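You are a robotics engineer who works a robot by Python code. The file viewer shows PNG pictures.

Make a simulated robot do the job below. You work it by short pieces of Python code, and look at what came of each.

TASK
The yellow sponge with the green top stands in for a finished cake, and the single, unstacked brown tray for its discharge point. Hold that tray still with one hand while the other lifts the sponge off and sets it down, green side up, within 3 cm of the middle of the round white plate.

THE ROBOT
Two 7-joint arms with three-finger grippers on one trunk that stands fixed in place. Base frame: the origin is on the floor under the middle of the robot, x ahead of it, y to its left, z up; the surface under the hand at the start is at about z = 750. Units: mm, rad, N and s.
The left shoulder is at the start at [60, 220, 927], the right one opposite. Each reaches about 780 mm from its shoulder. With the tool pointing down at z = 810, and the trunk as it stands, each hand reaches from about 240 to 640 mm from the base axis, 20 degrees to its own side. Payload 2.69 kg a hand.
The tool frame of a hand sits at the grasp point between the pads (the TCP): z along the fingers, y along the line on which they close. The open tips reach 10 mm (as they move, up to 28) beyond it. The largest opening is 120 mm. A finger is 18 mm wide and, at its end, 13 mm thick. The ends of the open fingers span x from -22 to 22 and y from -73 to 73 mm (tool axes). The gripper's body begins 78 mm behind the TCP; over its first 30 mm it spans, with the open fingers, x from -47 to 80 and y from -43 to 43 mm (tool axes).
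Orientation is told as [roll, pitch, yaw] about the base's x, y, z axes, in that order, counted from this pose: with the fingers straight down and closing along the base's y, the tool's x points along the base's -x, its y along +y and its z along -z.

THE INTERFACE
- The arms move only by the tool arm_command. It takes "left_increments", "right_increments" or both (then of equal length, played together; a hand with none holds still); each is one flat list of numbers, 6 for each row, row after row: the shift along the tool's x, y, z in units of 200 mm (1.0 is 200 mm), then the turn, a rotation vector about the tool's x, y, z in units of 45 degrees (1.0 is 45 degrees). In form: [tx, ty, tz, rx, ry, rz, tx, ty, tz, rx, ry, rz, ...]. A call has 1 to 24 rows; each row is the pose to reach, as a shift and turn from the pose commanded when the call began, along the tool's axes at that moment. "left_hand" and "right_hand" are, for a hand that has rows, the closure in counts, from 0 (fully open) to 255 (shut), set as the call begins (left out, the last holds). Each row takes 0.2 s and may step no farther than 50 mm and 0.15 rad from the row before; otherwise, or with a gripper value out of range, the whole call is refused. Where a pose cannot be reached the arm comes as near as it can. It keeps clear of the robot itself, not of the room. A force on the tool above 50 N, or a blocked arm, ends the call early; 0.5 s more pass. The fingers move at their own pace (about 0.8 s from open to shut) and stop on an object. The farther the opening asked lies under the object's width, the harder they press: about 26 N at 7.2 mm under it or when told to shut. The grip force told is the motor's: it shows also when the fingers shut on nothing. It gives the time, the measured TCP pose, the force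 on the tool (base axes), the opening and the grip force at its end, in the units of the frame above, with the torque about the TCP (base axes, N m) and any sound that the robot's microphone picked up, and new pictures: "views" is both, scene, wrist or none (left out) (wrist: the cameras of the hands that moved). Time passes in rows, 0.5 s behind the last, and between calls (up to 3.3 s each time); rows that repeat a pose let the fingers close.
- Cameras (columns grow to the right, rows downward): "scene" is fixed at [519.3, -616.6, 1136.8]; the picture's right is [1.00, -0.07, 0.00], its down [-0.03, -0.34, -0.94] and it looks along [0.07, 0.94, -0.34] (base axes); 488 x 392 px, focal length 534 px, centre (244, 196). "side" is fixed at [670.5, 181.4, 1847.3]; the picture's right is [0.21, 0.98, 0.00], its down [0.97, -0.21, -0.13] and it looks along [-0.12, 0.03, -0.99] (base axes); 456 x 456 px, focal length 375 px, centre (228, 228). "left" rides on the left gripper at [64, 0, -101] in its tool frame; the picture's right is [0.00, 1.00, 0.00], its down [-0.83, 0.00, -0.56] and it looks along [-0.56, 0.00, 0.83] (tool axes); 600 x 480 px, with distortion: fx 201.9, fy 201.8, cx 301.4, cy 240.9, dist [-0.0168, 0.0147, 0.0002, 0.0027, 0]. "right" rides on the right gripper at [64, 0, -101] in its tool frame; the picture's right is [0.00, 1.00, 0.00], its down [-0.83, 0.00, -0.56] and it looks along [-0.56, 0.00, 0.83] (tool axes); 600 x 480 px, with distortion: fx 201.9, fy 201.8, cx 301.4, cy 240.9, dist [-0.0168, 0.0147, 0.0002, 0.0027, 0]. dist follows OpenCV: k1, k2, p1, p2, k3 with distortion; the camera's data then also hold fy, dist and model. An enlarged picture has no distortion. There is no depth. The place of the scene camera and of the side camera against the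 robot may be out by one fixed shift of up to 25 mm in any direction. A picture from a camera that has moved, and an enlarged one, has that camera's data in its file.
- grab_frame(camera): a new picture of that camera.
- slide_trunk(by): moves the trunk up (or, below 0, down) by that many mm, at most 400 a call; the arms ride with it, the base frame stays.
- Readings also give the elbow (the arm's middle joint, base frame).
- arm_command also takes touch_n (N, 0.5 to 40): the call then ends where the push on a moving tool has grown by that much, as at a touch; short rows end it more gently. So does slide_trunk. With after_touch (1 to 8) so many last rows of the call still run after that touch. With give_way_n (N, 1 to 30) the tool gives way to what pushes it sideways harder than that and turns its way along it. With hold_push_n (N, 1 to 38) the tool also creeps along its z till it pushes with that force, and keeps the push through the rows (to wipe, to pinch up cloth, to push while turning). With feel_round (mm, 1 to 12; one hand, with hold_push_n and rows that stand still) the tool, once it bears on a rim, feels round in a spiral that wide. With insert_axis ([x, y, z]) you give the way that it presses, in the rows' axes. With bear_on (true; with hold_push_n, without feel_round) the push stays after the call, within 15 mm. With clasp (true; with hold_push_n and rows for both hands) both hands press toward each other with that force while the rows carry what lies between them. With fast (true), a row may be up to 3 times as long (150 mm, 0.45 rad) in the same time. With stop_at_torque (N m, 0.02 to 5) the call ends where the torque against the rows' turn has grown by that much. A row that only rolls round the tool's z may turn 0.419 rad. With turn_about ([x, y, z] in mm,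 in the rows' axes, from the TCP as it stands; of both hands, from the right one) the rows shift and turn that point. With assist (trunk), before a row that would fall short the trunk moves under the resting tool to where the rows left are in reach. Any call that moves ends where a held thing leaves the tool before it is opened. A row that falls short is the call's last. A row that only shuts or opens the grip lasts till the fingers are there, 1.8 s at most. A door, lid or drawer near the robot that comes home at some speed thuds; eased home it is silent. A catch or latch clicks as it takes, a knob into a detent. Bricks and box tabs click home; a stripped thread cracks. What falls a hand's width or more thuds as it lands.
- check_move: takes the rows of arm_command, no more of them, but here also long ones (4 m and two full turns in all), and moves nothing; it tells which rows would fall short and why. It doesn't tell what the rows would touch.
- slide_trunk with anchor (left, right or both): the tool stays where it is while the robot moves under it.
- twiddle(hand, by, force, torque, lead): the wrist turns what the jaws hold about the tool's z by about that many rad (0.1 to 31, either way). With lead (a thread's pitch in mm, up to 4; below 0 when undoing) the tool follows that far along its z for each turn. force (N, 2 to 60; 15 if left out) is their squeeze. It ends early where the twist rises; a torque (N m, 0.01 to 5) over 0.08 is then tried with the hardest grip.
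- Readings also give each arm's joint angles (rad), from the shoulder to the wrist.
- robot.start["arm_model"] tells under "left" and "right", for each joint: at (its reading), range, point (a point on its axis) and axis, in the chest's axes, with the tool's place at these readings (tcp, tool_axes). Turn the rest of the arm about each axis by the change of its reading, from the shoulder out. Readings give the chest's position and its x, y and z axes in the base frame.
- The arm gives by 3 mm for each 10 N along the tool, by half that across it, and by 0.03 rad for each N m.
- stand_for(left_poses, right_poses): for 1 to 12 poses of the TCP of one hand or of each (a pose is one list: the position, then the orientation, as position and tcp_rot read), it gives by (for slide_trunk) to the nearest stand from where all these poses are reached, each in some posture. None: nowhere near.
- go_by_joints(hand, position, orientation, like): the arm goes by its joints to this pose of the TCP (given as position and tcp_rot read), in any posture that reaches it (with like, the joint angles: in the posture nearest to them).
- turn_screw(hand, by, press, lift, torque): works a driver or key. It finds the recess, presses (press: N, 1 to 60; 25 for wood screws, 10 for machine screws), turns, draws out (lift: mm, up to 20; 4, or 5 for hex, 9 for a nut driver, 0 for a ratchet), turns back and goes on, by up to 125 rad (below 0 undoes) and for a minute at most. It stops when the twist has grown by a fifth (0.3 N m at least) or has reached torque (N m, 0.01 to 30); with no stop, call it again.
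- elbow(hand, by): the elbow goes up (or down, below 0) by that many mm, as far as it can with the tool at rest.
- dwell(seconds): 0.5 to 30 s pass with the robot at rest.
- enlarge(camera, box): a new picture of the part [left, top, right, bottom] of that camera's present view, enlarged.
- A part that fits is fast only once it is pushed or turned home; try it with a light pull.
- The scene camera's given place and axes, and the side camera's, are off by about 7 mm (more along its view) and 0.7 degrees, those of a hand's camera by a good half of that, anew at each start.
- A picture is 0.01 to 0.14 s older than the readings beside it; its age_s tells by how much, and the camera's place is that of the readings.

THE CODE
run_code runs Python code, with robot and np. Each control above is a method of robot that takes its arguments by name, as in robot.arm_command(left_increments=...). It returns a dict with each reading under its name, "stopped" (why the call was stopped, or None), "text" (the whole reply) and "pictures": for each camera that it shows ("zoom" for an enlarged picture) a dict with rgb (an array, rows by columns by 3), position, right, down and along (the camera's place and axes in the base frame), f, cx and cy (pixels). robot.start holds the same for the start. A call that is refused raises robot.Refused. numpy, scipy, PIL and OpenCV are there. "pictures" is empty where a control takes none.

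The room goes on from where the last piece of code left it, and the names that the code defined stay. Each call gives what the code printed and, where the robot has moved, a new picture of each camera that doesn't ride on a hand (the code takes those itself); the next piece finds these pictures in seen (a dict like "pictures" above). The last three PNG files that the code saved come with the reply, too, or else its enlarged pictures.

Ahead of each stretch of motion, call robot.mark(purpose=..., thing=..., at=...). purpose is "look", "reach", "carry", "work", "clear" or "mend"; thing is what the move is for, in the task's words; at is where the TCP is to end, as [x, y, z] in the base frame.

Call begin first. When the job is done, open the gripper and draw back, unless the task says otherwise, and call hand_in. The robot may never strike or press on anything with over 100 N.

Request:
begin()

```text
The code runs in /workdir/runs/start0.
time_s: 0.0
left_position: [329.7, 455.2, 1057.4]
left_tcp_rot: [-0.001, 0.0, 0.0]
left_contact_force: [0.4, -0.1, 0.4]
left_moment: [-0.01, 0.0, 0.01]
left_gripper_width: 119.8
left_grasp_force: 0.1
left_joint angles: [2.96, -0.056, -1.681, 1.148, 0.792, -1.995, -1.319]
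left_elbow: [251.4, 229.0, 1148.0]
right_position: [342.7, 26.4, 1049.1]
right_tcp_rot: [-0.003, -0.001, 0.002]
right_contact_force: [1.0, 0.1, -0.3]
right_moment: [0.0, 0.02, 0.03]
right_gripper_width: 120.1
right_grasp_force: 0.0
right_joint angles: [2.915, 0.007, 1.703, 1.089, 2.288, 2.007, -1.84]
right_elbow: [259.8, -195.6, 1138.0]
trunk travel left (down, up): [-299.0, 139.0]
chest position: [43.2, 0.8, 938.2]
chest axes: [[0.8602, 0.0003, -0.5099], [-0.0004, 1.0, 0.0], [0.5099, 0.0002, 0.8602]]
at 0 s; pictures: scene, side
```

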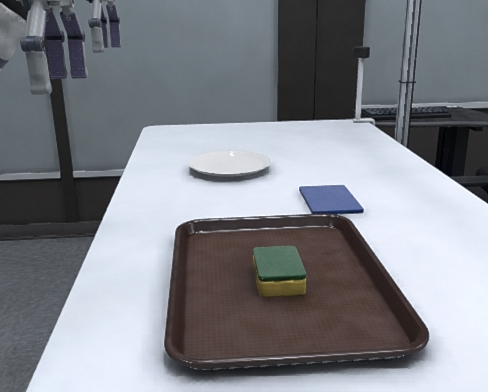

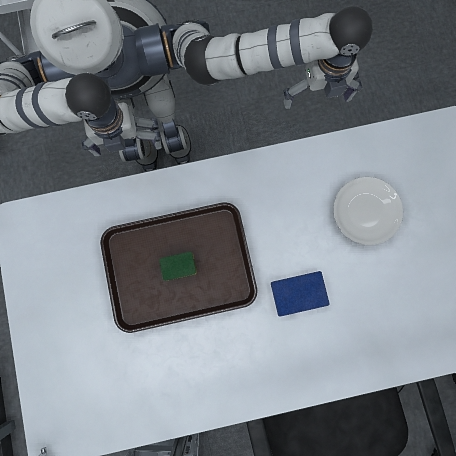

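```python
print(robot.start.keys())
print(robot.start['arm_model'])
from PIL import Image
for k,v in robot.start['pictures'].items():
    print(k,{a:b for a,b in v.items() if a!='rgb'})
z1=robot.enlarge(camera='side',box=[90,180,270,360])['pictures']['zoom']
z2=robot.enlarge(camera='scene',box=[220,220,340,320])['pictures']['zoom']
z3=robot.enlarge(camera='side',box=[320,160,420,260])['pictures']['zoom']
for z in (z1,z2,z3): print({a:(b if a!='rgb' else b.shape) for a,b in z.items()})
```

```text
dict_keys(['stopped', 'text', 'time_s', 'left_position', 'left_tcp_rot', 'left_contact_force', 'left_moment', 'left_gripper_width', 'left_grasp_force', 'left_joint angles', 'left_elbow', 'right_position', 'right_tcp_rot', 'right_contact_force', 'right_moment', 'right_gripper_width', 'right_grasp_force', 'right_joint angles', 'right_elbow', 'trunk travel left (down, up)', 'chest position', 'chest axes', 'pictures', 'arm_model'])
{'left': {'at': [2.96008, -0.05655, -1.67988, 1.1493, 0.7922, -1.99474, -1.3186], 'range': [[-1.15192, 2.96706], [-0.40143, 2.56563], [-2.56563, 2.56563], [0.03491, 2.51327], [-2.86234, 2.86234], [-2.00713, 2.00713], [-3.00197, 3.00197]], 'point': [[20.0, 154.2, 0.0], [20.0, 220.2, 0.0], [35.8, 215.3, 85.8], [69.8, 231.9, 288.1], [74.3, 294.8, 353.0], [71.6, 456.1, 439.0], [99.7, 456.1, 391.7]], 'axis': [[0.0, -1.0, 0.0], [-0.9836, 0.0, 0.1806], [-0.1803, 0.0565, -0.982], [-0.9788, -0.1088, 0.1735], [0.0147, -0.8824, -0.4702], [0.8328, -0.2494, 0.4942], [-0.5104, -0.0006, 0.8599]], 'slides': [False, False, False, False, False, False, False], 'tcp': [184.1, 456.2, 249.4], 'tool_axes': [[-0.8599, -0.0001, -0.5104], [-0.0004, 1.0, 0.0004], [0.5104, 0.0006, -0.8599]]}, 'right': {'at': [2.91418, 0.00733, 1.70362, 1.08874, 2.28795, 2.00626, -1.83905], 'range':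 [[-1.15192, 2.96706], [-0.40143, 2.56563], [-2.56563, 2.56563], [0.03491, 2.51327], [-2.86234, 2.86234], [-2.00713, 2.00713], [-3.00197, 3.00197]], 'point': [[20.0, -154.2, 0.0], [20.0, -220.2, 0.0], [39.7, -220.9, 85.1], [82.0, -194.3, 284.7], [88.6, -132.2, 350.4], [87.1, 27.7, 438.9], [115.1, 27.6, 391.6]], 'axis': [[0.0, -1.0, 0.0], [0.9743, 0.0, -0.2254], [0.2254, -0.0072, 0.9742], [-0.9659, -0.1324, 0.2225], [-0.0083, 0.8748, 0.4843], [-0.8299, 0.2642, -0.4914], [0.5093, -0.0009, -0.8606]], 'slides': [False, False, False, False, False, False, False], 'tcp': [199.4, 27.5, 249.2], 'tool_axes': [[-0.8606, -0.001, -0.5093], [-0.0004, 1.0, -0.0013], [0.5093, -0.0009, -0.8606]]}}
scene {'position': array([ 519.3, -616.6, 1136.8]), 'right': array([ 0.9972, -0.0742,  0.    ]), 'down': array([-0.0255, -0.3426, -0.9391]), 'along': array([ 0.0697,  0.9366, -0.3435]), 'f': 533.7, 'cx': 244.0, 'cy': 196.0, 'age_s': 0.035}
right {'position': array([ 278.1,   25.7, 1152.7]), 'right': array([-0.0059,  1.    , -0.0013]), 'down': array([0.8313, 0.0056, 0.5558]), 'along': array([ 0.5558,  0.0021, -0.8313]), 'f': 201.9, 'cx': 301.4, 'cy': 240.9, 'fy': 201.8, 'dist': array([-0.0168,  0.0147,  0.0002,  0.0027,  0.    ]), 'model': 'radial', 'age_s': 0.03}
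left {'position': array([ 264.1,  456.7, 1160.8]), 'right': array([0.003, 1.   , 0.   ]), 'down': array([ 0.831 , -0.0025,  0.5562]), 'along': array([ 0.5562, -0.0017, -0.831 ]), 'f': 201.9, 'cx': 301.4, 'cy': 240.9, 'fy': 201.8, 'dist': array([-0.0168,  0.0147,  0.0002,  0.0027,  0.    ]), 'model': 'radial', 'age_s': 0.032}
side {'position': array([ 670.5,  181.4, 1847.3]), 'right': array([0.2098, 0.9778, 0.    ]), 'down': array([ 0.9698, -0.208 , -0.1275]), 'along': array([-0.1247,  0.0268, -0.9918]), 'f': 375.3, 'cx': 228.0, 'cy': 228.0, 'age_s': 0.032}
{'position': array([ 670.5,  181.4, 1847.3]), 'right': array([0.2098, 0.9778, 0.    ]), 'down': array([ 0.9698, -0.208 , -0.1275]), 'along': array([-0.1247,  0.0268, -0.9918]), 'f': 950.8, 'cx': 349.6, 'cy': 121.6, 'age_s': 0.032, 'rgb': (456, 456, 3)}
{'position': array([ 519.3, -616.6, 1136.8]), 'right': array([ 0.9972, -0.0742,  0.    ]), 'down': array([-0.0255, -0.3426, -0.9391]), 'along': array([ 0.0697,  0.9366, -0.3435]), 'f': 2092.0, 'cx': 102.9, 'cy': -94.1, 'age_s': 0.035, 'rgb': (392, 488, 3)}
{'position': array([ 670.5,  181.4, 1847.3]), 'right': array([0.2098, 0.9778, 0.    ]), 'down': array([ 0.9698, -0.208 , -0.1275]), 'along': array([-0.1247,  0.0268, -0.9918]), 'f': 1711.4, 'cx': -419.5, 'cy': 310.1, 'age_s': 0.032, 'rgb': (456, 456, 3)}
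at 0 s; pictures: 002_zoom.png, 003_zoom.png, 004_zoom.png
```

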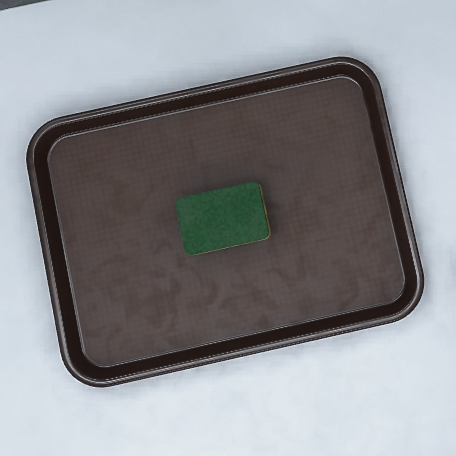

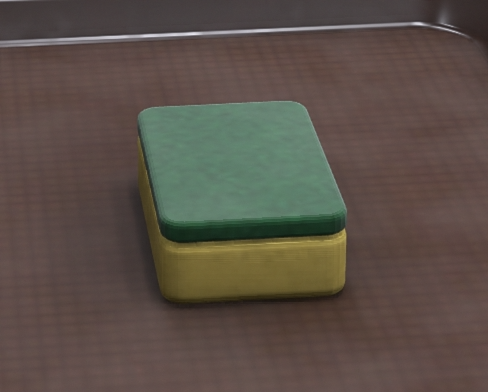

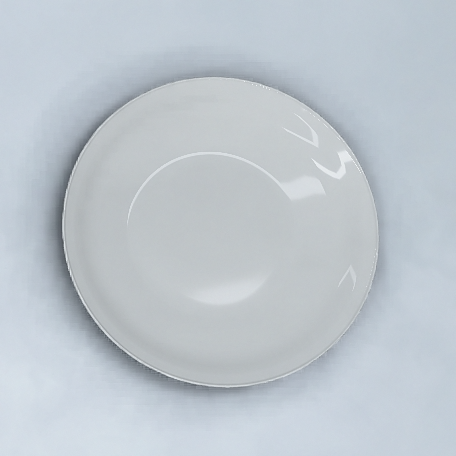

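```python
import cv2
def ray(c,u,v):
    if 'dist' in c and c.get('dist') is not None:
        K=np.array([[c['f'],0,c['cx']],[0,c.get('fy',c['f']),c['cy']],[0,0,1]])
        p=cv2.undistortPoints(np.array([[[u,v]]],float),K,np.array(c['dist']))[0,0]
    else:
        p=[(u-c['cx'])/c['f'],(v-c['cy'])/c['f']]
    d=p[0]*np.array(c['right'])+p[1]*np.array(c['down'])+np.array(c['along'])
    return np.array(c['position'],float),d/np.linalg.norm(d)
def onz(c,u,v,z):
    o,d=ray(c,u,v); return o+d*(z-o[2])/d[2]
def tri(*obs):
    A=np.zeros((3,3));b=np.zeros(3);rs=[]
    for c,u,v in obs:
        o,d=ray(c,u,v);M=np.eye(3)-np.outer(d,d);A+=M;b+=M@o;rs.append((o,M))
    p=np.linalg.solve(A,b)
    return p,[round(float(np.linalg.norm(M@(p-o))),1) for o,M in rs]
def proj(c,P):
    q=np.array(P,float)-c['position']
    x,y,z=q@c['right'],q@c['down'],q@c['along']
    if c.get('dist') is not None:
        K=np.array([[c['f'],0,c['cx']],[0,c.get('fy',c['f']),c['cy']],[0,0,1]])
        return cv2.projectPoints(np.array([[x,y,z]]),np.zeros(3),np.zeros(3),K,np.array(c['dist']))[0].ravel()
    return np.array([c['cx']+c['f']*x/z,c['cy']+c['f']*y/z])
np.set_printoptions(precision=1,suppress=True)
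S=robot.start['pictures']
# sponge top corners
for a,b in [((175,197),(160,226)),((187,256),(349,215)),((270,238),(302,99)),((259,181),(136,108))]:
    print(tri((z1,*a),(z2,*b)), onz(z1,*a,785),onz(z2,*b,785))
print('plate',tri((z3,221,232),(S['scene'],230,162)),onz(z3,221,232,770))
for p in [(20,125),(372,50),(431,314),(72,394)]: print(onz(z1,*p,775))
Image.fromarray(S['left']['rgb']).save('l.png');Image.fromarray(S['right']['rgb']).save('r.png')
z4=robot.enlarge(camera='scene',box=[150,170,440,392])['pictures']['zoom']
Image.fromarray(z4['rgb']).resize((976,784),Image.LANCZOS).save('z4.png')
```

```text
(array([582.2,   3.3, 794.8]), [2.4, 2.4]) [579.    1.9 785. ] [586.5  20.4 785. ]
(array([647.5,   4.2, 795.6]), [1.5, 1.5]) [645.8   2.8 785. ] [653.   23.3 785. ]
(array([647.1,  97.1, 795. ]), [1.2, 1.2]) [645.7  96.5 785. ] [652.  117.7 785. ]
(array([583.4,  97.5, 793.4]), [1.6, 1.6]) [581.1  97.1 785. ] [586.6 114.5 785. ]
plate (array([574.7, 619.7, 772. ]), [2.8, 2.8]) [571.7 620.9 770. ]
[ 460.9 -156.7  775. ]
[460.  252.9 775. ]
[764.8 253.5 775. ]
[ 766.3 -150.5  775. ]
at 0 s; pictures: l.png, r.png, z4.png
```

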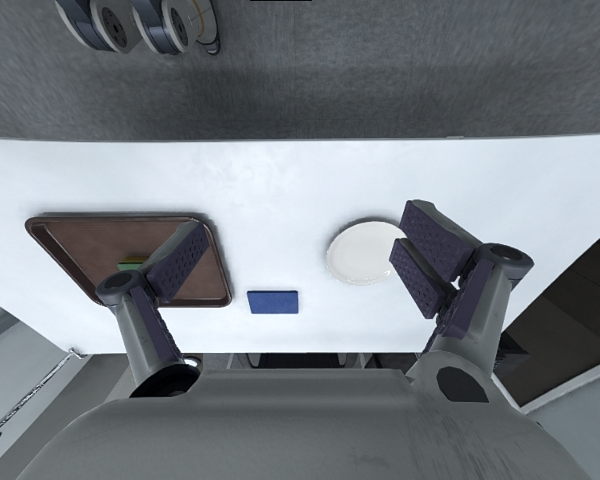

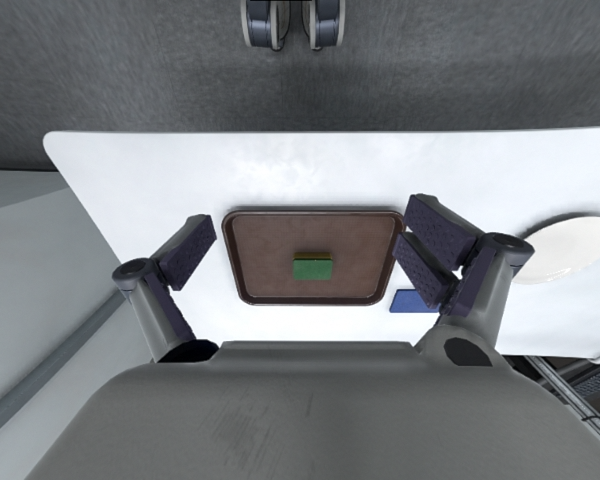

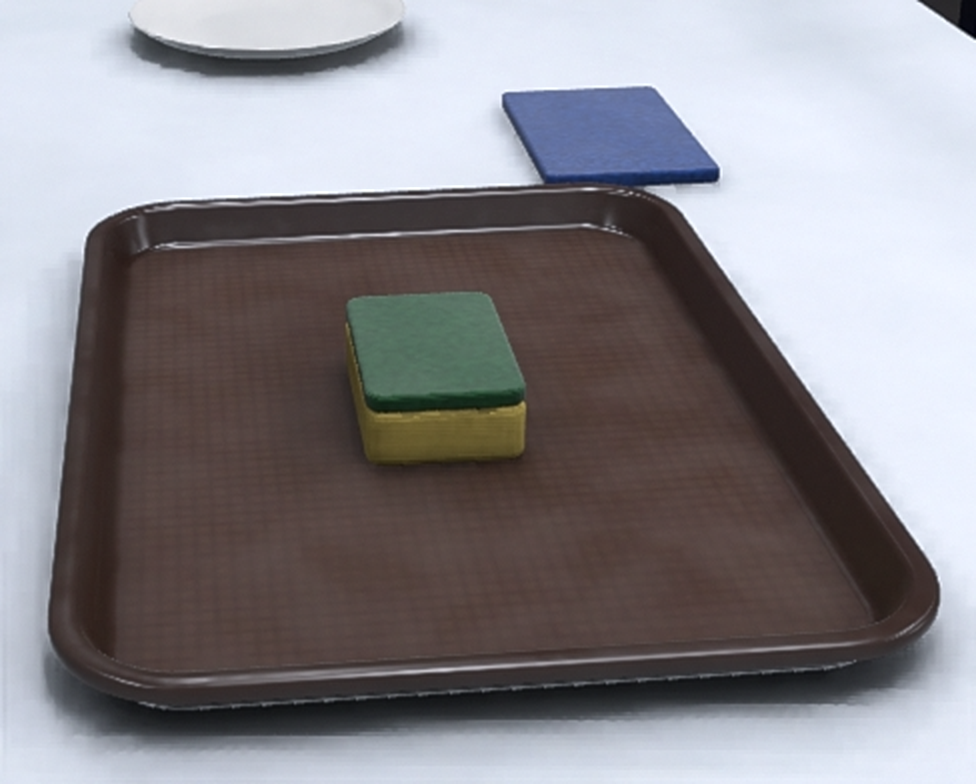

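```python
zr=robot.enlarge(camera='right',box=[210,180,410,340])['pictures']['zoom']
zl=robot.enlarge(camera='left',box=[225,190,425,350])['pictures']['zoom']
zr2=robot.enlarge(camera='right',box=[263,225,363,305])['pictures']['zoom']
np.set_printoptions(precision=4,suppress=True)
for z in (zr,zl,zr2): print({a:(b if a!='rgb' else b.shape) for a,b in z.items()})
np.set_printoptions(precision=1,suppress=True)
```

```text
{'position': array([ 278.1,   25.7, 1152.7]), 'right': array([-0.0059,  1.    , -0.0013]), 'down': array([0.8313, 0.0056, 0.5558]), 'along': array([ 0.5558,  0.0021, -0.8313]), 'f': 599.8, 'cx': 275.8, 'cy': 182.1, 'age_s': 0.03, 'rgb': (479, 600, 3)}
{'position': array([ 264.1,  456.7, 1160.8]), 'right': array([0.003, 1.   , 0.   ]), 'down': array([ 0.831 , -0.0025,  0.5562]), 'along': array([ 0.5562, -0.0017, -0.831 ]), 'f': 600.4, 'cx': 231.0, 'cy': 152.1, 'age_s': 0.032, 'rgb': (479, 600, 3)}
{'position': array([ 278.1,   25.7, 1152.7]), 'right': array([-0.0059,  1.    , -0.0013]), 'down': array([0.8313, 0.0056, 0.5558]), 'along': array([ 0.5558,  0.0021, -0.8313]), 'f': 1204.5, 'cx': 231.4, 'cy': 94.8, 'age_s': 0.03, 'rgb': (479, 600, 3)}
at 0 s; pictures: 006_zoom.png, 007_zoom.png, 008_zoom.png
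```

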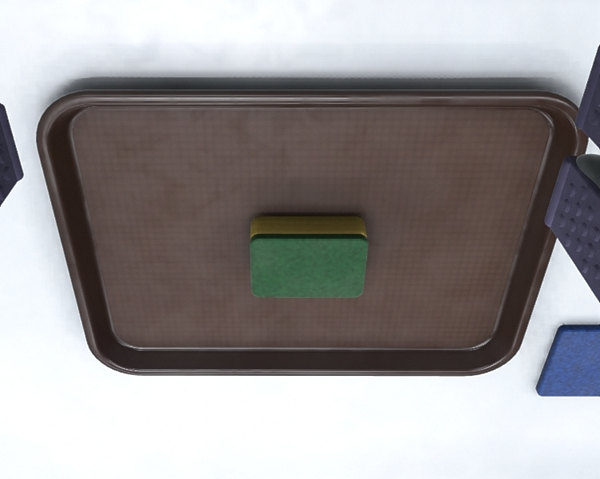

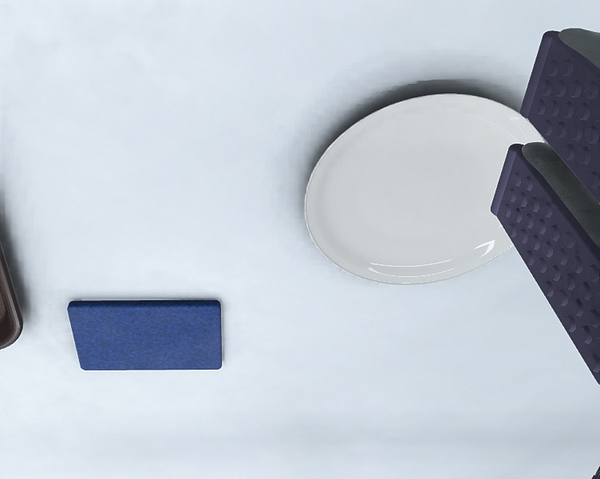

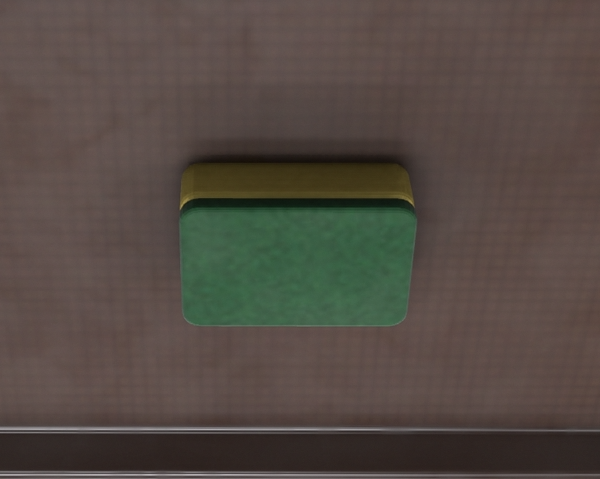

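```python
print('cloth near-right',tri((zr,558,327),(zl,66,304)), 'far-right',tri((zr,535,395),(zl,80,370)))
zc=robot.enlarge(camera='side',box=[250,245,350,345])['pictures']['zoom']
zl2=robot.enlarge(camera='left',box=[20,180,240,340])['pictures']['zoom']
for z in (780,785,790,795):
    print(z,[onz(zr2,*p,z) for p in [(178,208),(183,326),(406,326),(419,209)]])
for z in (765,770,775,780):
    pts=np.array([onz(zl,*p,z) for p in [(305,208),(318,163),(360,121),(400,101),(445,94),(490,100),(520,116),(318,249),(355,275),(405,284),(450,278),(490,262)]])
    A=np.c_[2*pts[:,:2],np.ones(len(pts))];s=np.linalg.lstsq(A,(pts[:,:2]**2).sum(1),rcond=None)[0]
    r=np.sqrt(s[2]+s[0]**2+s[1]**2);print(z,s[:2],r,np.std(np.linalg.norm(pts[:,:2]-s[:2],axis=1)))
print([onz(z3,*p,775) for p in [(63,230),(379,235),(215,77),(227,386)]])
```

```text
cloth near-right (array([708.3, 295.3, 757.4]), [2.1, 2.1]) far-right (array([804.9, 296. , 761.3]), [2.1, 2.1])
780 [array([581.5,   5.7, 780. ]), array([646.2,   6.7, 780. ]), array([645.5, 101.9, 780. ]), array([581.4, 101.5, 780. ])]
785 [array([577.4,   6. , 785. ]), array([641.3,   6.9, 785. ]), array([640.6, 100.8, 785. ]), array([577.3, 100.5, 785. ])]
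790 [array([573.4,   6.3, 790. ]), array([636.3,   7.2, 790. ]), array([635.6,  99.8, 790. ]), array([573.2,  99.5, 790. ])]
795 [array([569.3,   6.5, 795. ]), array([631.4,   7.4, 795. ]), array([630.7,  98.8, 795. ]), array([569.2,  98.4, 795. ])]
765 [577.7 618.1] 100.27925247977137 0.5973554239941946
770 [573.8 616.1] 99.0124605080664 0.589809246328776
775 [569.8 614. ] 97.74566853636757 0.5822630686633572
780 [565.8 612. ] 96.47887656467091 0.57471689099793
[array([549.8, 521. , 775. ]), array([595.1, 716.5, 775. ]), array([473.5, 641. , 775. ]), array([667.9, 597.4, 775. ])]
at 0 s; pictures: 009_zoom.png, 010_zoom.png
```

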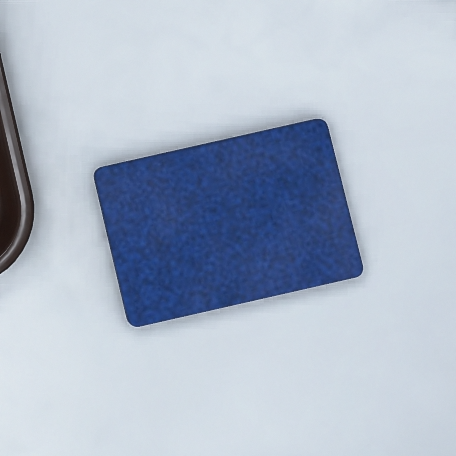

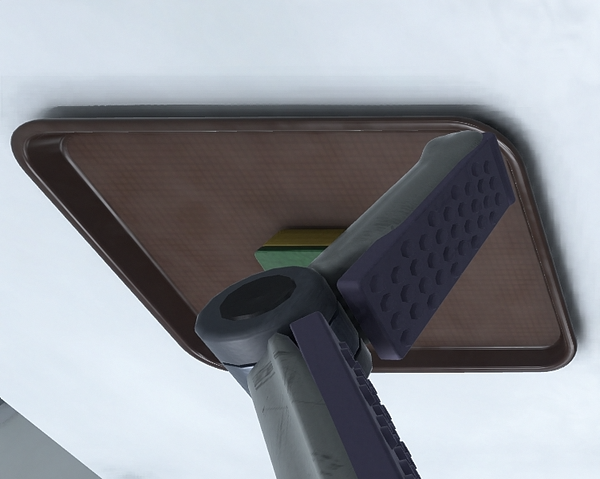

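```python
from scipy.spatial.transform import Rotation as Rot
R0=np.diag([-1.,1,-1])
def Rof(rpy): return Rot.from_euler('xyz',rpy).as_matrix()@R0
def rpyof(R): return Rot.from_matrix(R@R0.T).as_euler('xyz')
d=np.radians
def sf(**k):
    try:
        r=robot.stand_for(**k); return r['text']
    except robot.Refused as e: return 'REF '+str(e)
for name,p in [('sp yaw0',[609,53,780,0,0,0]),('sp yaw90',[609,53,780,0,0,d(90)]),('sp yaw-90',[609,53,780,0,0,d(-90)]),('sp p-20',[609,53,780,0,d(-20),0]),('sp p-30',[609,53,780,0,d(-30),0]),
               ('pl 0',[573,617,785,0,0,0]),('pl -50',[573,617,785,0,0,d(-50)]),('pl 40',[573,617,785,0,0,d(40)]),('pl p-15',[573,617,785,0,d(-15),d(38)]),('pl p-25',[573,617,785,0,d(-25),d(38)]),('pl p-35',[573,617,785,0,d(-35),d(38)])]:
    print(name,sf(left_poses=[p]))
for name,p in [('rim right',[560,-145,775,0,0,0]),('floor',[510,-100,780,0,0,0])]:
    print(name,sf(right_poses=[p]))
```

```text
sp yaw0 by: None
sp yaw90 by: None
sp yaw-90 by: None
sp p-20 by: 0.0
sp p-30 by: 0.0
pl 0 by: None
pl -50 by: None
pl 40 by: None
pl p-15 by: None
pl p-25 by: None
pl p-35 by: 0.0
rim right by: 0.0
floor by: 0.0
at 0 s; pictures: scene, side
```

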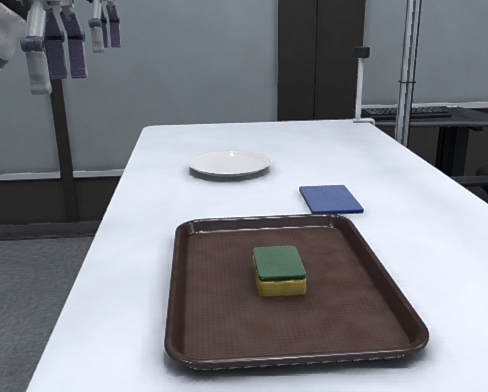

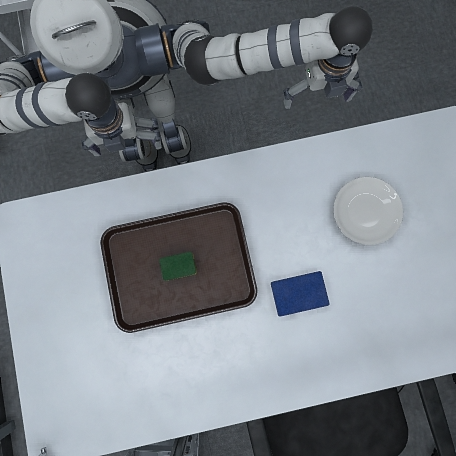

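```python
from scipy.spatial.transform import Slerp
st=dict(robot.start)
def pose(h,s=None):
    s=s or st
    return np.array(s[h+'_position'],float),Rof(s[h+'_tcp_rot'])
def rows(h,poses,base=None):
    p0,Rb=base or pose(h); out=[]
    for p,R in poses:
        out+=list(Rb.T@(np.array(p,float)-p0)/200)+list(Rot.from_matrix(Rb.T@R).as_rotvec()/(np.pi/4))
    return [float(x) for x in out]
def chk(**k):
    try: return robot.check_move(**k)['text']
    except robot.Refused as e: return 'REF '+str(e)
for t in (30,33,35,38,40):
    Rg=Rof([0,d(-t),0]);Rp=Rof([0,d(-t),d(38)])
    P=[([570,53,860],Rg),([605,53,785],Rg),([595,53,860],Rg),([590,340,880],Rof([0,d(-t),d(18)])),([560,607,840],Rp),([570,615,788],Rp)]
    print(t,chk(left_increments=rows('left',P)))
print(chk(right_increments=rows('right',[([520,-105,830],Rof([0,0,0])),([520,-105,775],Rof([0,0,0]))])))
print('tray floor',[onz(zr,*p,753) for p in [(70,135),(108,325),(300,107),(300,348),(549,140),(495,330)]])
print('tray rim',[onz(zr,*p,772) for p in [(38,140),(88,345),(300,90),(300,375),(525,340)]])
```

```text
30 left hand would fall short: row 1, 2, 3, 4, 5 (row 1: the arm would meet the other arm; short by 382.0 mm and 0.401 rad; another posture of the arm reaches the last pose; with assist the robot looks for a place from which the rows are in reach)
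33 left hand would fall short: row 1, 2, 3, 4, 5 (row 1: the arm would meet the other arm; short by 384.0 mm and 0.436 rad; another posture of the arm reaches the last pose; with assist the robot looks for a place from which the rows are in reach)
35 left hand would fall short: row 1, 2, 3, 4, 5 (row 1: the arm would meet the other arm; short by 385.0 mm and 0.454 rad; another posture of the arm reaches the last pose; with assist the robot looks for a place from which the rows are in reach)
38 left hand would fall short: row 1, 2, 3, 4, 5 (row 1: the arm would meet the other arm; short by 385.0 mm and 0.506 rad; another posture of the arm reaches the last pose; with assist the robot looks for a place from which the rows are in reach)
40 left hand would fall short: row 1, 2, 3, 4, 5 (row 1: the arm would meet the other arm; short by 387.0 mm and 0.524 rad; another posture of the arm reaches the last pose; with assist the robot looks for a place from which the rows are in reach)
every row is in reach
tray floor [array([ 503.2, -130.4,  753. ]), array([ 710.4, -132.4,  753. ]), array([478.4,  44.2, 753. ]), array([741.4,  51.7, 753. ]), array([505.2, 235.5, 753. ]), array([714.6, 238. , 753. ])]
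tray rim [array([ 496.9, -147.1,  772. ]), array([ 716.7, -147.6,  772. ]), array([455.8,  43. , 772. ]), array([758.2,  51.5, 772. ]), array([706.9, 258.4, 772. ])]
at 0 s; pictures: scene, side
```

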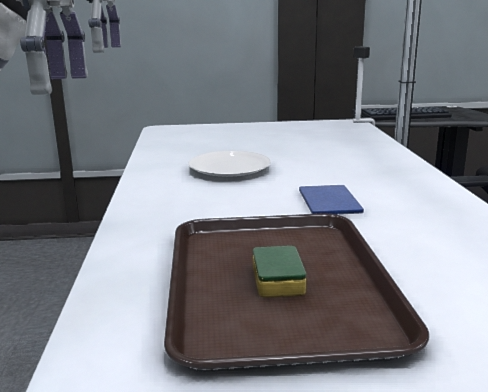

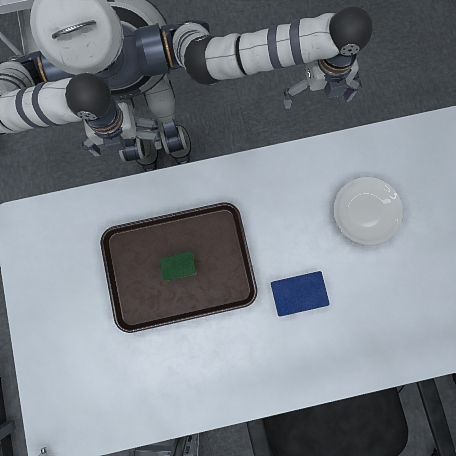

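```python
Rv=Rof([0,0,0])
for t in (30,33,35,38,40):
    Rg=Rof([0,d(-t),0]);Rp=Rof([0,d(-t),d(38)])
    P=[([480,300,950],Rof([0,d(-t*0.6),0])),([570,53,860],Rg),([605,53,785],Rg),([595,53,860],Rg),([590,340,880],Rof([0,d(-t),d(18)])),([560,607,840],Rp),([570,615,788],Rp)]
    Q=[([520,-105,830],Rv)]+[([520,-105,780],Rv)]*6
    print(t,chk(left_increments=rows('left',P),right_increments=rows('right',Q)))
AM=robot.start['arm_model']
CP=np.array(robot.start['chest position']);CA=np.array(robot.start['chest axes']).T
def fk(h,q):
    m=AM[h];R=np.eye(3);t=np.zeros(3);pts=[]
    for a,p,qi,q0 in zip(m['axis'],m['point'],q,m['at']):
        a=np.array(a);p=np.array(p);pts.append(CP+CA@(R@p+t))
        Ri=Rot.from_rotvec(a/np.linalg.norm(a)*(qi-q0)).as_matrix()
        t=R@(p-Ri@p)+t;R=R@Ri
    return CP+CA@(R@np.array(m['tcp'])+t),CA@R@np.array(m['tool_axes']).T,np.array(pts)
print(fk('left',AM['left']['at']))
```

```text
30 left hand would fall short: row 1, 2, 3, 4, 5 (row 1: joint 1, 2 at its end (1 is at the shoulder); short by 80.0 mm and 0.105 rad; another posture of the arm reaches the last pose; with assist the robot looks for a place from which the rows are in reach)
33 left hand would fall short: row 1, 2, 3, 4, 5, 6 (row 1: the arm would meet the robot's body; short by 90.0 mm and 0.14 rad; another posture of the arm reaches the last pose; with assist the robot looks for a place from which the rows are in reach)
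35 left hand would fall short: row 1, 2, 3, 4, 5, 6 (row 1: the arm would meet the robot's body; short by 91.0 mm and 0.14 rad; another posture of the arm reaches the last pose; with assist the robot looks for a place from which the rows are in reach)
38 left hand would fall short: row 1, 2, 3, 4, 5 (row 1: joint 1, 2 at its end (1 is at the shoulder); short by 92.0 mm and 0.157 rad; another posture of the arm reaches the last pose; with assist the robot looks for a place from which the rows are in reach)
40 left hand would fall short: row 1, 2, 3, 4, 5, 6 (row 1: the arm would meet the robot's body; short by 93.0 mm and 0.157 rad; another posture of the arm reaches the last pose; with assist the robot looks for a place from which the rows are in reach)
(array([ 328.5,  457.1, 1058.9]), array([[-1., -0.,  0.],
       [-0.,  1.,  0.],
       [-0.,  0., -1.]]), array([[  60.3,  155. ,  928. ],
       [  60.3,  221. ,  928. ],
       [ 117.7,  216.1,  993.8],
       [ 250.1,  232.8, 1150.4],
       [ 287. ,  295.7, 1204. ],
       [ 328.5,  457. , 1279.3],
       [ 328.5,  457. , 1224.3]]))
at 0 s; pictures: scene, side
```

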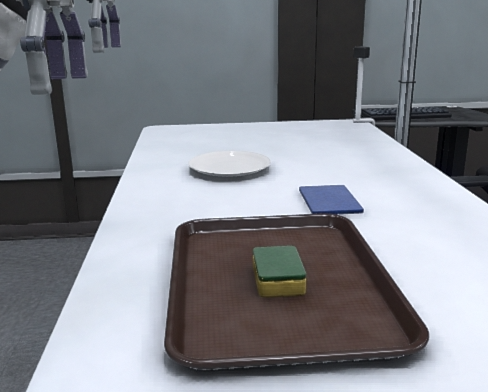

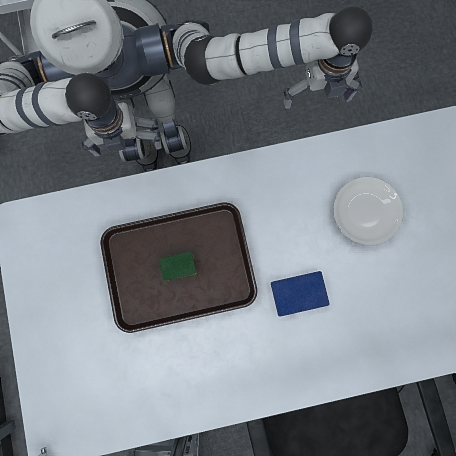

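```python
from scipy.optimize import least_squares
def ik(h,p,R,q0,w=0.5,m=0.02):
    rg=np.array(AM[h]['range']);q0=np.array(q0,float)
    def f(q):
        a,b,_=fk(h,q);return np.r_[a-np.array(p),200*Rot.from_matrix(b@R.T).as_rotvec(),w*(q-q0)]
    s=least_squares(f,np.clip(q0,rg[:,0]+m+1e-3,rg[:,1]-m-1e-3),bounds=(rg[:,0]+m,rg[:,1]-m))
    return s.x,np.linalg.norm(s.fun[:6])
q0=np.array(AM['left']['at'])
for t in (28,30,32,35,38):
    for yw in (38,):
        q,e=ik('left',[570,615,788],Rof([0,d(-t),d(yw)]),[2.3,0.8,-0.5,0.5,0.3,-0.8,-0.3])
        pts=fk('left',q)[2]
        print(t,yw,np.round(q,2).tolist(),round(e,1),np.linalg.norm(pts[5]-pts[1]))
q=q0.copy();q[3]=0.035;pts=fk('left',q)[2];print('straight',np.linalg.norm(pts[5]-pts[1]))
for q4 in (0.15,0.3,0.5):
    q[3]=q4;pts=fk('left',q)[2];print(q4,np.linalg.norm(pts[5]-pts[1]))
Rg=Rof([0,d(-34),0])
rng=np.random.default_rng(0);rg=np.array(AM['left']['range'])
sol=[]
for i in range(40):
    s0=q0+rng.normal(0,0.9,7)*(i>0)
    q,e=ik('left',[570,53,850],Rg,s0)
    if e<0.5: sol.append((np.linalg.norm(q-q0),q))
for dd,q in sorted(sol,key=lambda x:x[0]): print(round(dd,2),np.round(q,2).tolist(),fk('left',q)[2][3])
```

```text
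28 38 [2.61, 0.5, -0.54, 0.73, 0.32, -0.82, -0.12] 0.0 543.5459490862675
30 38 [2.65, 0.49, -0.55, 0.82, 0.33, -0.73, -0.14] 0.0 536.4821545865
32 38 [2.68, 0.47, -0.55, 0.89, 0.34, -0.65, -0.16] 0.0 529.5487712590523
35 38 [2.72, 0.46, -0.55, 0.99, 0.35, -0.54, -0.19] 0.0 519.4236782625718
38 38 [2.75, 0.45, -0.54, 1.08, 0.36, -0.43, -0.22] 0.0 509.6714022883424
straight 560.8858251067176
0.15 562.65705608472
0.3 562.1768928581811
0.5 556.6310869338664
4.26 [2.95, 0.1, 0.75, 1.58, -1.24, -0.8, 1.23] [ 270.3  232.2 1131.5]
4.26 [2.95, 0.1, 0.75, 1.58, -1.24, -0.8, 1.23] [ 270.3  232.2 1131.5]
4.26 [2.95, 0.1, 0.75, 1.58, -1.24, -0.8, 1.23] [ 270.3  232.2 1131.5]
4.26 [2.95, 0.1, 0.75, 1.58, -1.24, -0.8, 1.23] [ 270.3  232.2 1131.5]
4.26 [2.95, 0.1, 0.75, 1.58, -1.24, -0.8, 1.23] [ 270.3  232.2 1131.5]
4.26 [2.95, 0.1, 0.75, 1.58, -1.24, -0.8, 1.23] [ 270.3  232.2 1131.5]
4.26 [2.95, 0.1, 0.75, 1.58, -1.24, -0.8, 1.23] [ 270.3  232.2 1131.5]
4.26 [2.95, 0.1, 0.75, 1.58, -1.24, -0.8, 1.23] [ 270.3  232.2 1131.5]
4.26 [2.95, 0.1, 0.75, 1.58, -1.24, -0.8, 1.23] [ 270.3  232.2 1131.5]
4.26 [2.95, 0.1, 0.75, 1.58, -1.24, -0.8, 1.23] [ 270.3  232.2 1131.5]
4.26 [2.95, 0.1, 0.75, 1.58, -1.24, -0.8, 1.23] [ 270.3  232.2 1131.5]
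4.26 [2.95, 0.1, 0.75, 1.58, -1.24, -0.8, 1.23] [ 270.3  232.2 1131.5]
4.26 [2.95, 0.1, 0.75, 1.58, -1.24, -0.8, 1.23] [ 270.3  232.2 1131.5]
4.26 [2.95, 0.1, 0.75, 1.58, -1.24, -0.8, 1.23] [ 270.3  232.2 1131.5]
4.26 [2.95, 0.1, 0.75, 1.58, -1.24, -0.8, 1.23] [ 270.3  232.2 1131.5]
4.26 [2.95, 0.1, 0.75, 1.58, -1.24, -0.8, 1.23] [ 270.3  232.2 1131.5]
4.26 [2.95, 0.1, 0.75, 1.58, -1.24, -0.8, 1.23] [ 270.3  232.2 1131.5]
4.26 [2.95, 0.1, 0.75, 1.58, -1.24, -0.8, 1.23] [ 270.3  232.2 1131.5]
4.26 [2.95, 0.1, 0.75, 1.58, -1.24, -0.8, 1.23] [ 270.3  232.2 1131.5]
4.26 [2.95, 0.1, 0.75, 1.58, -1.24, -0.8, 1.23] [ 270.3  232.2 1131.5]
4.26 [2.95, 0.1, 0.75, 1.58, -1.24, -0.8, 1.23] [ 270.3  232.2 1131.5]
4.26 [2.95, 0.1, 0.75, 1.58, -1.24, -0.8, 1.23] [ 270.3  232.2 1131.5]
4.26 [2.95, 0.1, 0.75, 1.58, -1.24, -0.8, 1.23] [ 270.3  232.2 1131.5]
4.26 [2.95, 0.1, 0.75, 1.58, -1.24, -0.8, 1.23] [ 270.3  232.2 1131.5]
5.01 [2.38, 0.36, 1.55, 1.58, -1.87, -1.45, 1.25] [ 332.3  296.2 1005.2]
5.12 [2.29, 0.35, 1.68, 1.58, -1.95, -1.54, 1.21] [338.  295.2 982.8]
at 0 s; pictures: none, as the robot has not moved
```

```python
def bez(ctrl,n,ease=True):
    from math import comb
    c=np.array(ctrl,float);k=len(c)-1
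    u=np.linspace(0,1,400)
    B=sum(comb(k,i)*((1-u)**(k-i)*u**i)[:,None]*c[i] for i in range(k+1))
    s=np.r_[0,np.cumsum(np.linalg.norm(np.diff(B,axis=0),axis=1))]
    tt=(np.arange(n)+0.5)/n
    v=np.minimum(1,np.minimum(tt/0.2,(1-tt)/0.25)+0.1) if ease else np.ones(n)
    f=np.cumsum(v)/v.sum()
    return [np.array([np.interp(x*s[-1],s,B[:,j]) for j in range(3)]) for x in f],f
def path(ctrl,Ra,Rb,n,r0=0,r1=1,ease=True):
    P,f=bez(ctrl,n,ease);sl=Slerp([0,1],Rot.from_matrix([Ra,Rb]))
    return [(p,sl(float(np.clip((x-r0)/(r1-r0),0,1))).as_matrix()) for p,x in zip(P,f)]
for t in (28,30,32): print(t,sf(left_poses=[[570,615,786,0,d(-t),d(38)],[570,615,830,0,d(-t),d(38)]]))
T=31
Rg=Rof([0,d(-T),0])
pl,Rl=pose('left');pr,Rr=pose('right')
Q=path([pr,[500,-100,960],[520,-100,815]],Rr,Rv,20)
for mid in ([480,380,930],[500,440,900],[550,450,900],[600,420,900],[560,350,900]):
    for r1 in (0.6,1):
        P=path([pl,mid,[570,90,865]],Rl,Rg,20,r1=r1)
        print(mid,r1,chk(left_increments=rows('left',P),right_increments=rows('right',Q)))
```

```text
28 by: None
30 by: None
32 by: None
[480, 380, 930] 0.6 left hand would fall short: row 8, 9, 10, 11, 12, 13, 14, 15, 16, 17, 18, 19, 20 (row 8: joint 1, 2 at its end (1 is at the shoulder); short by 24.0 mm and 0.052 rad; another posture of the arm reaches the last pose; with assist the robot looks for a place from which the rows are in reach)
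[480, 380, 930] 1 left hand would fall short: row 9, 10, 11, 12, 13, 14, 15, 16, 17, 18, 19, 20 (row 9: joint 1, 2 at its end (1 is at the shoulder); short by 21.0 mm and 0.017 rad; another posture of the arm reaches the last pose; with assist the robot looks for a place from which the rows are in reach)
[500, 440, 900] 0.6 left hand would fall short: row 9, 10, 11, 12, 13, 14, 15, 16, 17, 18, 19, 20 (row 9: joint 1, 2 at its end (1 is at the shoulder); short by 10.0 mm and 0.017 rad; another posture of the arm reaches the last pose; with assist the robot looks for a place from which the rows are in reach)
[500, 440, 900] 1 left hand would fall short: row 11, 12, 13, 14, 15, 16, 17, 18, 19, 20 (row 11: joint 1, 2 at its end (1 is at the shoulder); short by 33.0 mm and 0.035 rad; another posture of the arm reaches the last pose; with assist the robot looks for a place from which the rows are in reach)
[550, 450, 900] 0.6 left hand would fall short: row 10, 11, 12, 13, 14, 15, 16, 17, 18, 19, 20 (row 10: joint 1, 2 at its end (1 is at the shoulder); short by 5.0 mm and 0.017 rad; another posture of the arm reaches the last pose; with assist the robot looks for a place from which the rows are in reach)
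[550, 450, 900] 1 left hand would fall short: row 12, 13, 14, 15, 16, 17, 18, 19, 20 (row 12: joint 1, 2 at its end (1 is at the shoulder); short by 18.0 mm and 0.017 rad; another posture of the arm reaches the last pose; with assist the robot looks for a place from which the rows are in reach)
[600, 420, 900] 0.6 left hand would fall short: row 11, 12, 13, 14, 15, 16, 17, 18, 19, 20 (row 11: joint 1, 2 at its end (1 is at the shoulder); short by 18.0 mm and 0.035 rad; another posture of the arm reaches the last pose; with assist the robot looks for a place from which the rows are in reach)
[600, 420, 900] 1 left hand would fall short: row 13, 14, 15, 16, 17, 18, 19, 20 (row 13: joint 1, 2 at its end (1 is at the shoulder); short by 18.0 mm and 0.017 rad; another posture of the arm reaches the last pose; with assist the robot looks for a place from which the rows are in reach)
[560, 350, 900] 0.6 left hand would fall short: row 9, 10, 11, 12, 13, 14, 15, 16, 17, 18, 19, 20 (row 9: joint 1, 2 at its end (1 is at the shoulder); short by 21.0 mm and 0.035 rad; another posture of the arm reaches the last pose; with assist the robot looks for a place from which the rows are in reach)
[560, 350, 900] 1 left hand would fall short: row 11, 12, 13, 14, 15, 16, 17, 18, 19, 20 (row 11: joint 1, 2 at its end (1 is at the shoulder); short by 32.0 mm and 0.035 rad; another posture of the arm reaches the last pose; with assist the robot looks for a place from which the rows are in reach)
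at 0 s; pictures: scene, side
```

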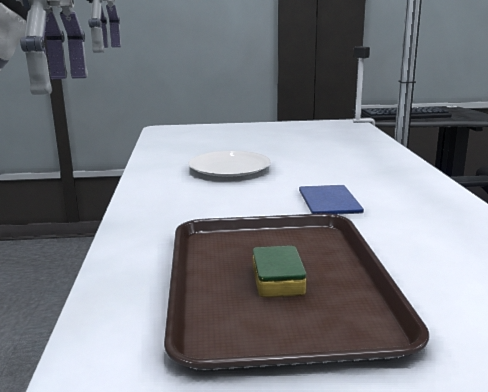

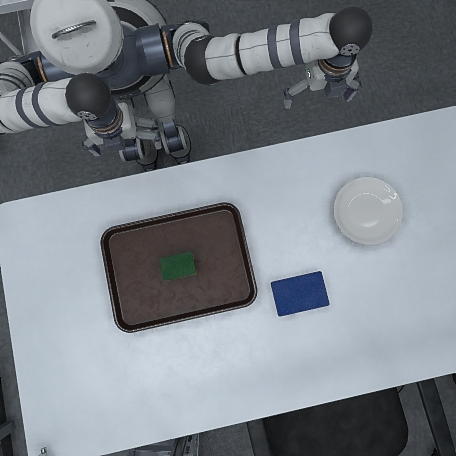

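```python
for t in (26,28,30,32,35):
    Rp=Rof([0,d(-t),d(38)])
    print(t,chk(left_increments=rows('left',[([560,607,860],Rp),([573,617,830],Rp),([573,617,783],Rp)])))
Rg=Rof([0,d(-32),0])
for like in ([2.9,0.15,0.8,1.58,-1.3,-0.85,1.23],[2.7,0.28,1.15,1.58,-1.6,-1.1,1.28],[2.38,0.36,1.55,1.58,-1.87,-1.45,1.25]):
    q,e=ik('left',[570,53,850],Rg,like)
    print(np.round(q,2).tolist(),e)
    for u in np.linspace(0,1,9):
        a,b,pts=fk('left',q0+(q-q0)*u);print('  ',a,np.degrees(rpyof(b)),pts[3])
qr=np.array(AM['right']['at'])
for p,R in Q[::3]+[([520,-100,780],Rv)]:
    qr,e=ik('right',p,R,qr);pts=fk('right',qr)[2];print(np.round(qr,2).tolist(),round(e,1),pts[3],np.linalg.norm(pts[5]-pts[1]))
```

```text
26 every row is in reach
28 every row is in reach
30 every row is in reach
32 every row is in reach
35 every row is in reach
[2.89, 0.14, 0.83, 1.54, -1.26, -0.89, 1.2] 0.00029556327079660626
   [ 328.5  457.1 1058.9] [ 0. -0.  0.] [ 250.1  232.8 1150.4]
   [334.6 463.  993.6] [ 0.3 12.5 11. ] [ 258.3  239.7 1142.7]
   [344.1 459.6 935.7] [ 7.8 22.2 18.3] [ 265.8  243.9 1135. ]
   [363.9 447.9 885.7] [18.5 25.6 22.1] [ 272.3  245.8 1128.2]
   [399.1 423.3 842.7] [27.  22.2 20.5] [ 277.3  245.7 1122.8]
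   [449.  376.1 808.4] [30.1 13.1 13.9] [ 280.6  244.5 1119.2]
   [505.  297.4 790.2] [27.1 -0.4  5.6] [ 282.   243.  1117.7]
   [551.6 185.8 800.2] [ 17.8 -16.5  -0.4] [ 281.7  242.1 1118.2]
   [570.  53. 850.] [ -0. -32.   0.] [ 279.7  242.6 1120.4]
[2.68, 0.28, 1.14, 1.54, -1.54, -1.15, 1.25] 0.00026426872920777984
   [ 328.5  457.1 1058.9] [ 0. -0.  0.] [ 250.1  232.8 1150.4]
   [331.2 456.6 979.4] [-1.9 17.1 10.4] [ 264.4  244.5 1136.4]
   [333.4 446.8 912.6] [ 5.8 31.6 17. ] [ 277.1  252.7 1121.9]
   [345.2 431.3 856.8] [18.8 38.6 20.7] [ 287.8  258.  1108.3]
   [374.4 405.  808.4] [29.4 36.8 18.3] [ 296.1  261.3 1096.5]
   [421.9 356.6 769.2] [32.6 27.   9.6] [ 302.   263.7 1087.2]
   [480.2 277.1 751. ] [29.3 10.5 -0.2] [ 305.7  266.4 1080.7]
   [535.1 169.3 772.5] [ 19.8 -10.7  -5.3] [ 307.4  270.7 1076.6]
   [570.  53. 850.] [ -0. -32.   0.] [ 307.3  277.3 1074.4]
[2.38, 0.35, 1.56, 1.54, -1.83, -1.46, 1.21] 0.00018637229429333262
   [ 328.5  457.1 1058.9] [ 0. -0.  0.] [ 250.1  232.8 1150.4]
   [330.5 445.1 963.4] [-4.8 22.5  8.1] [ 272.9  246.4 1127.4]
   [326.1 425.1 888.8] [ 2.  42.8 11.8] [ 292.2  255.5 1103.1]
   [330.6 403.1 829.2] [17.  54.4 14.1] [ 307.4  261.1 1079.5]
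   [354.1 372.  776.3] [29.4 54.4  9.8] [ 318.6  264.7 1058.4]
   [397.9 317.9 732.4] [32.  43.3 -2.3] [ 326.2  268.  1040.7]
   [455.4 233.9 715.1] [ 29.   22.3 -12.5] [ 330.9  272.9 1026.5]
   [516.5 133.7 749.5] [ 20.8  -5.  -14.1] [ 333.1  281.  1015.2]
   [570.  53. 850.] [ -0. -32.   0.] [ 333.2  293.  1005.3]
[2.92, 0.03, 1.67, 1.11, 2.3, 1.99, -1.86] 0.0 [ 258.6 -198.6 1142.2] 506.14186855691054
[2.86, 0.1, 1.63, 1.15, 2.24, 1.96, -1.93] 0.0 [ 272.5 -219.9 1129.6] 500.59115936777533
[2.78, 0.18, 1.58, 1.19, 2.16, 1.92, -2.03] 0.0 [ 288.4 -244.5 1109.6] 496.1022184056842
[2.69, 0.25, 1.53, 1.2, 2.07, 1.86, -2.13] 0.0 [ 302.  -264.  1086.9] 494.1178952785973
[2.6, 0.3, 1.48, 1.21, 2.0, 1.79, -2.21] 0.0 [ 313.9 -278.4 1061.7] 492.7592949218172
[2.5, 0.33, 1.43, 1.23, 1.93, 1.69, -2.25] 0.0 [ 324.3 -288.  1034.2] 489.9543248830674
[2.44, 0.34, 1.4, 1.25, 1.89, 1.62, -2.25] 0.0 [ 329.7 -291.3 1017.1] 487.12363466132376
[2.38, 0.36, 1.37, 1.3, 1.85, 1.55, -2.23] 0.0 [ 333.7 -295.9  999.4] 480.25011497721033
at 0 s; pictures: scene, side
```

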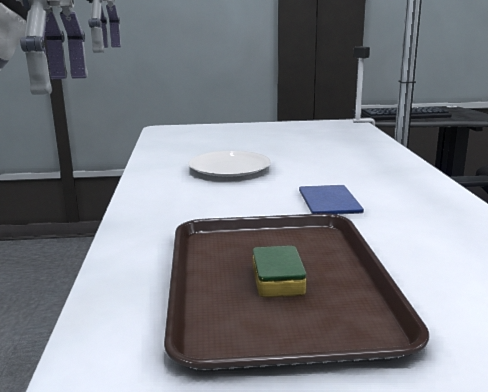

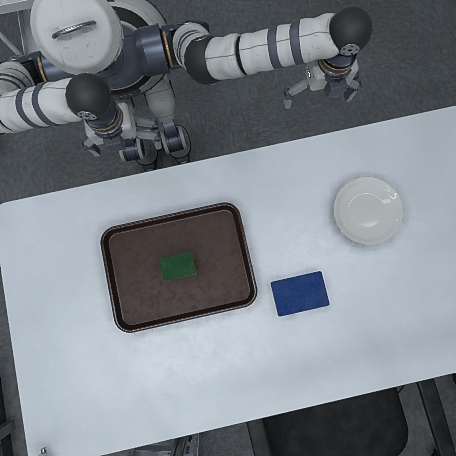

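```python
tipsL=np.array([[x,y,10] for x in(-22,22) for y in (-73,73)]+[[80,y,-78] for y in(-43,43)])
for pos,t in [([560,53,900],30),([580,53,900],30),([590,60,900],25),([590,70,900],20),([600,80,900],20),([590,100,900],20),([600,120,900],25),([590,60,880],20),([600,70,930],25)]:
    R=Rof([0,d(-t),0])
    q,e=ik('left',pos,R,[2.9,0.1,0.6,1.4,-1.0,-0.85,1.1],m=0.05)
    L=[fk('left',q0+(q-q0)*u) for u in np.linspace(0,1,31)]
    low=min((a+tipsL@b.T)[:,2].min() for a,b,_ in L)
    print(pos,t,np.round(q,2).tolist(),round(e,1),'min tcp z',round(min(a[2] for a,_,_ in L)),'low',round(low),'len',round(sum(np.linalg.norm(L[i+1][0]-L[i][0]) for i in range(30))))
```

```text
[560, 53, 900] 30 [2.92, 0.19, 0.95, 1.47, -1.18, -1.07, 1.08] 0.0 min tcp z 813 low 771 len 654
[580, 53, 900] 30 [2.92, 0.13, 0.87, 1.36, -1.08, -1.02, 0.99] 0.0 min tcp z 825 low 786 len 648
[590, 60, 900] 25 [2.9, 0.06, 0.78, 1.19, -0.88, -1.08, 0.79] 0.0 min tcp z 841 low 807 len 617
[590, 70, 900] 20 [2.84, 0.06, 0.81, 1.07, -0.82, -1.2, 0.7] 0.0 min tcp z 844 low 812 len 596
[600, 80, 900] 20 [2.82, 0.07, 0.8, 1.01, -0.83, -1.21, 0.65] 0.0 min tcp z 845 low 813 len 591
[590, 100, 900] 20 [2.87, 0.14, 0.79, 1.13, -0.84, -1.18, 0.67] 0.0 min tcp z 839 low 808 len 582
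[600, 120, 900] 25 [2.91, 0.2, 0.74, 1.24, -0.9, -1.06, 0.7] 0.0 min tcp z 832 low 800 len 594
[590, 60, 880] 20 [2.82, 0.05, 0.8, 1.1, -0.84, -1.15, 0.74] 0.0 min tcp z 831 low 798 len 612
[600, 70, 930] 25 [2.89, 0.06, 0.8, 1.05, -0.85, -1.17, 0.7] 0.0 min tcp z 863 low 830 len 598
at 0 s; pictures: none, as the robot has not moved
```

```python
def upd(r,show=True):
    for k,v in r.items():
        if k not in('pictures','text'): st[k]=v
    if show: print(r['text'])
    return r
Q=path([pr,[470,-75,980],[520,-100,900],[520,-100,800]],Rr,Rv,12)
print(max(np.linalg.norm(Q[i+1][0]-Q[i][0]) for i in range(len(Q)-1)))
c=chk(right_increments=rows('right',Q));print(c)
if c.startswith('every'):
    robot.mark(purpose='reach',thing='brown tray',at=[520,-100,781])
    r=upd(robot.arm_command(right_increments=rows('right',Q),right_hand=255,views='wrist'))
    w=r['pictures']['right'];Image.fromarray(w['rgb']).save('r.png')
```

```text
35.934324049301935
every row is in reach
time_s: 2.9
left_position: [329.7, 455.2, 1057.4]
left_tcp_rot: [-0.001, 0.0, 0.0]
left_contact_force: [-0.2, 0.8, -0.8]
left_moment: [0.01, 0.02, 0.0]
left_gripper_width: 119.8
left_grasp_force: 0.0
left_joint angles: [2.96, -0.056, -1.681, 1.15, 0.792, -1.995, -1.319]
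left_elbow: [251.4, 229.0, 1148.0]
right_position: [518.3, -97.6, 798.9]
right_tcp_rot: [0.003, 0.007, 0.002]
right_contact_force: [-0.9, 0.1, 0.0]
right_moment: [0.02, 0.02, 0.0]
right_gripper_width: 0.0
right_grasp_force: 21.5
right_joint angles: [2.382, 0.349, 1.436, 1.271, 1.836, 1.614, -2.234]
right_elbow: [333.5, -293.6, 1002.0]
right joints allow a turn about the tool's z of: [5.585, -0.698]
trunk travel left (down, up): [-299.0, 139.0]
chest position: [43.2, 0.8, 938.2]
chest axes: [[0.8602, 0.0, -0.5099], [0.0, 1.0, 0.0], [0.5099, 0.0, 0.8602]]
at 3 s; pictures: scene, side, r.png
```

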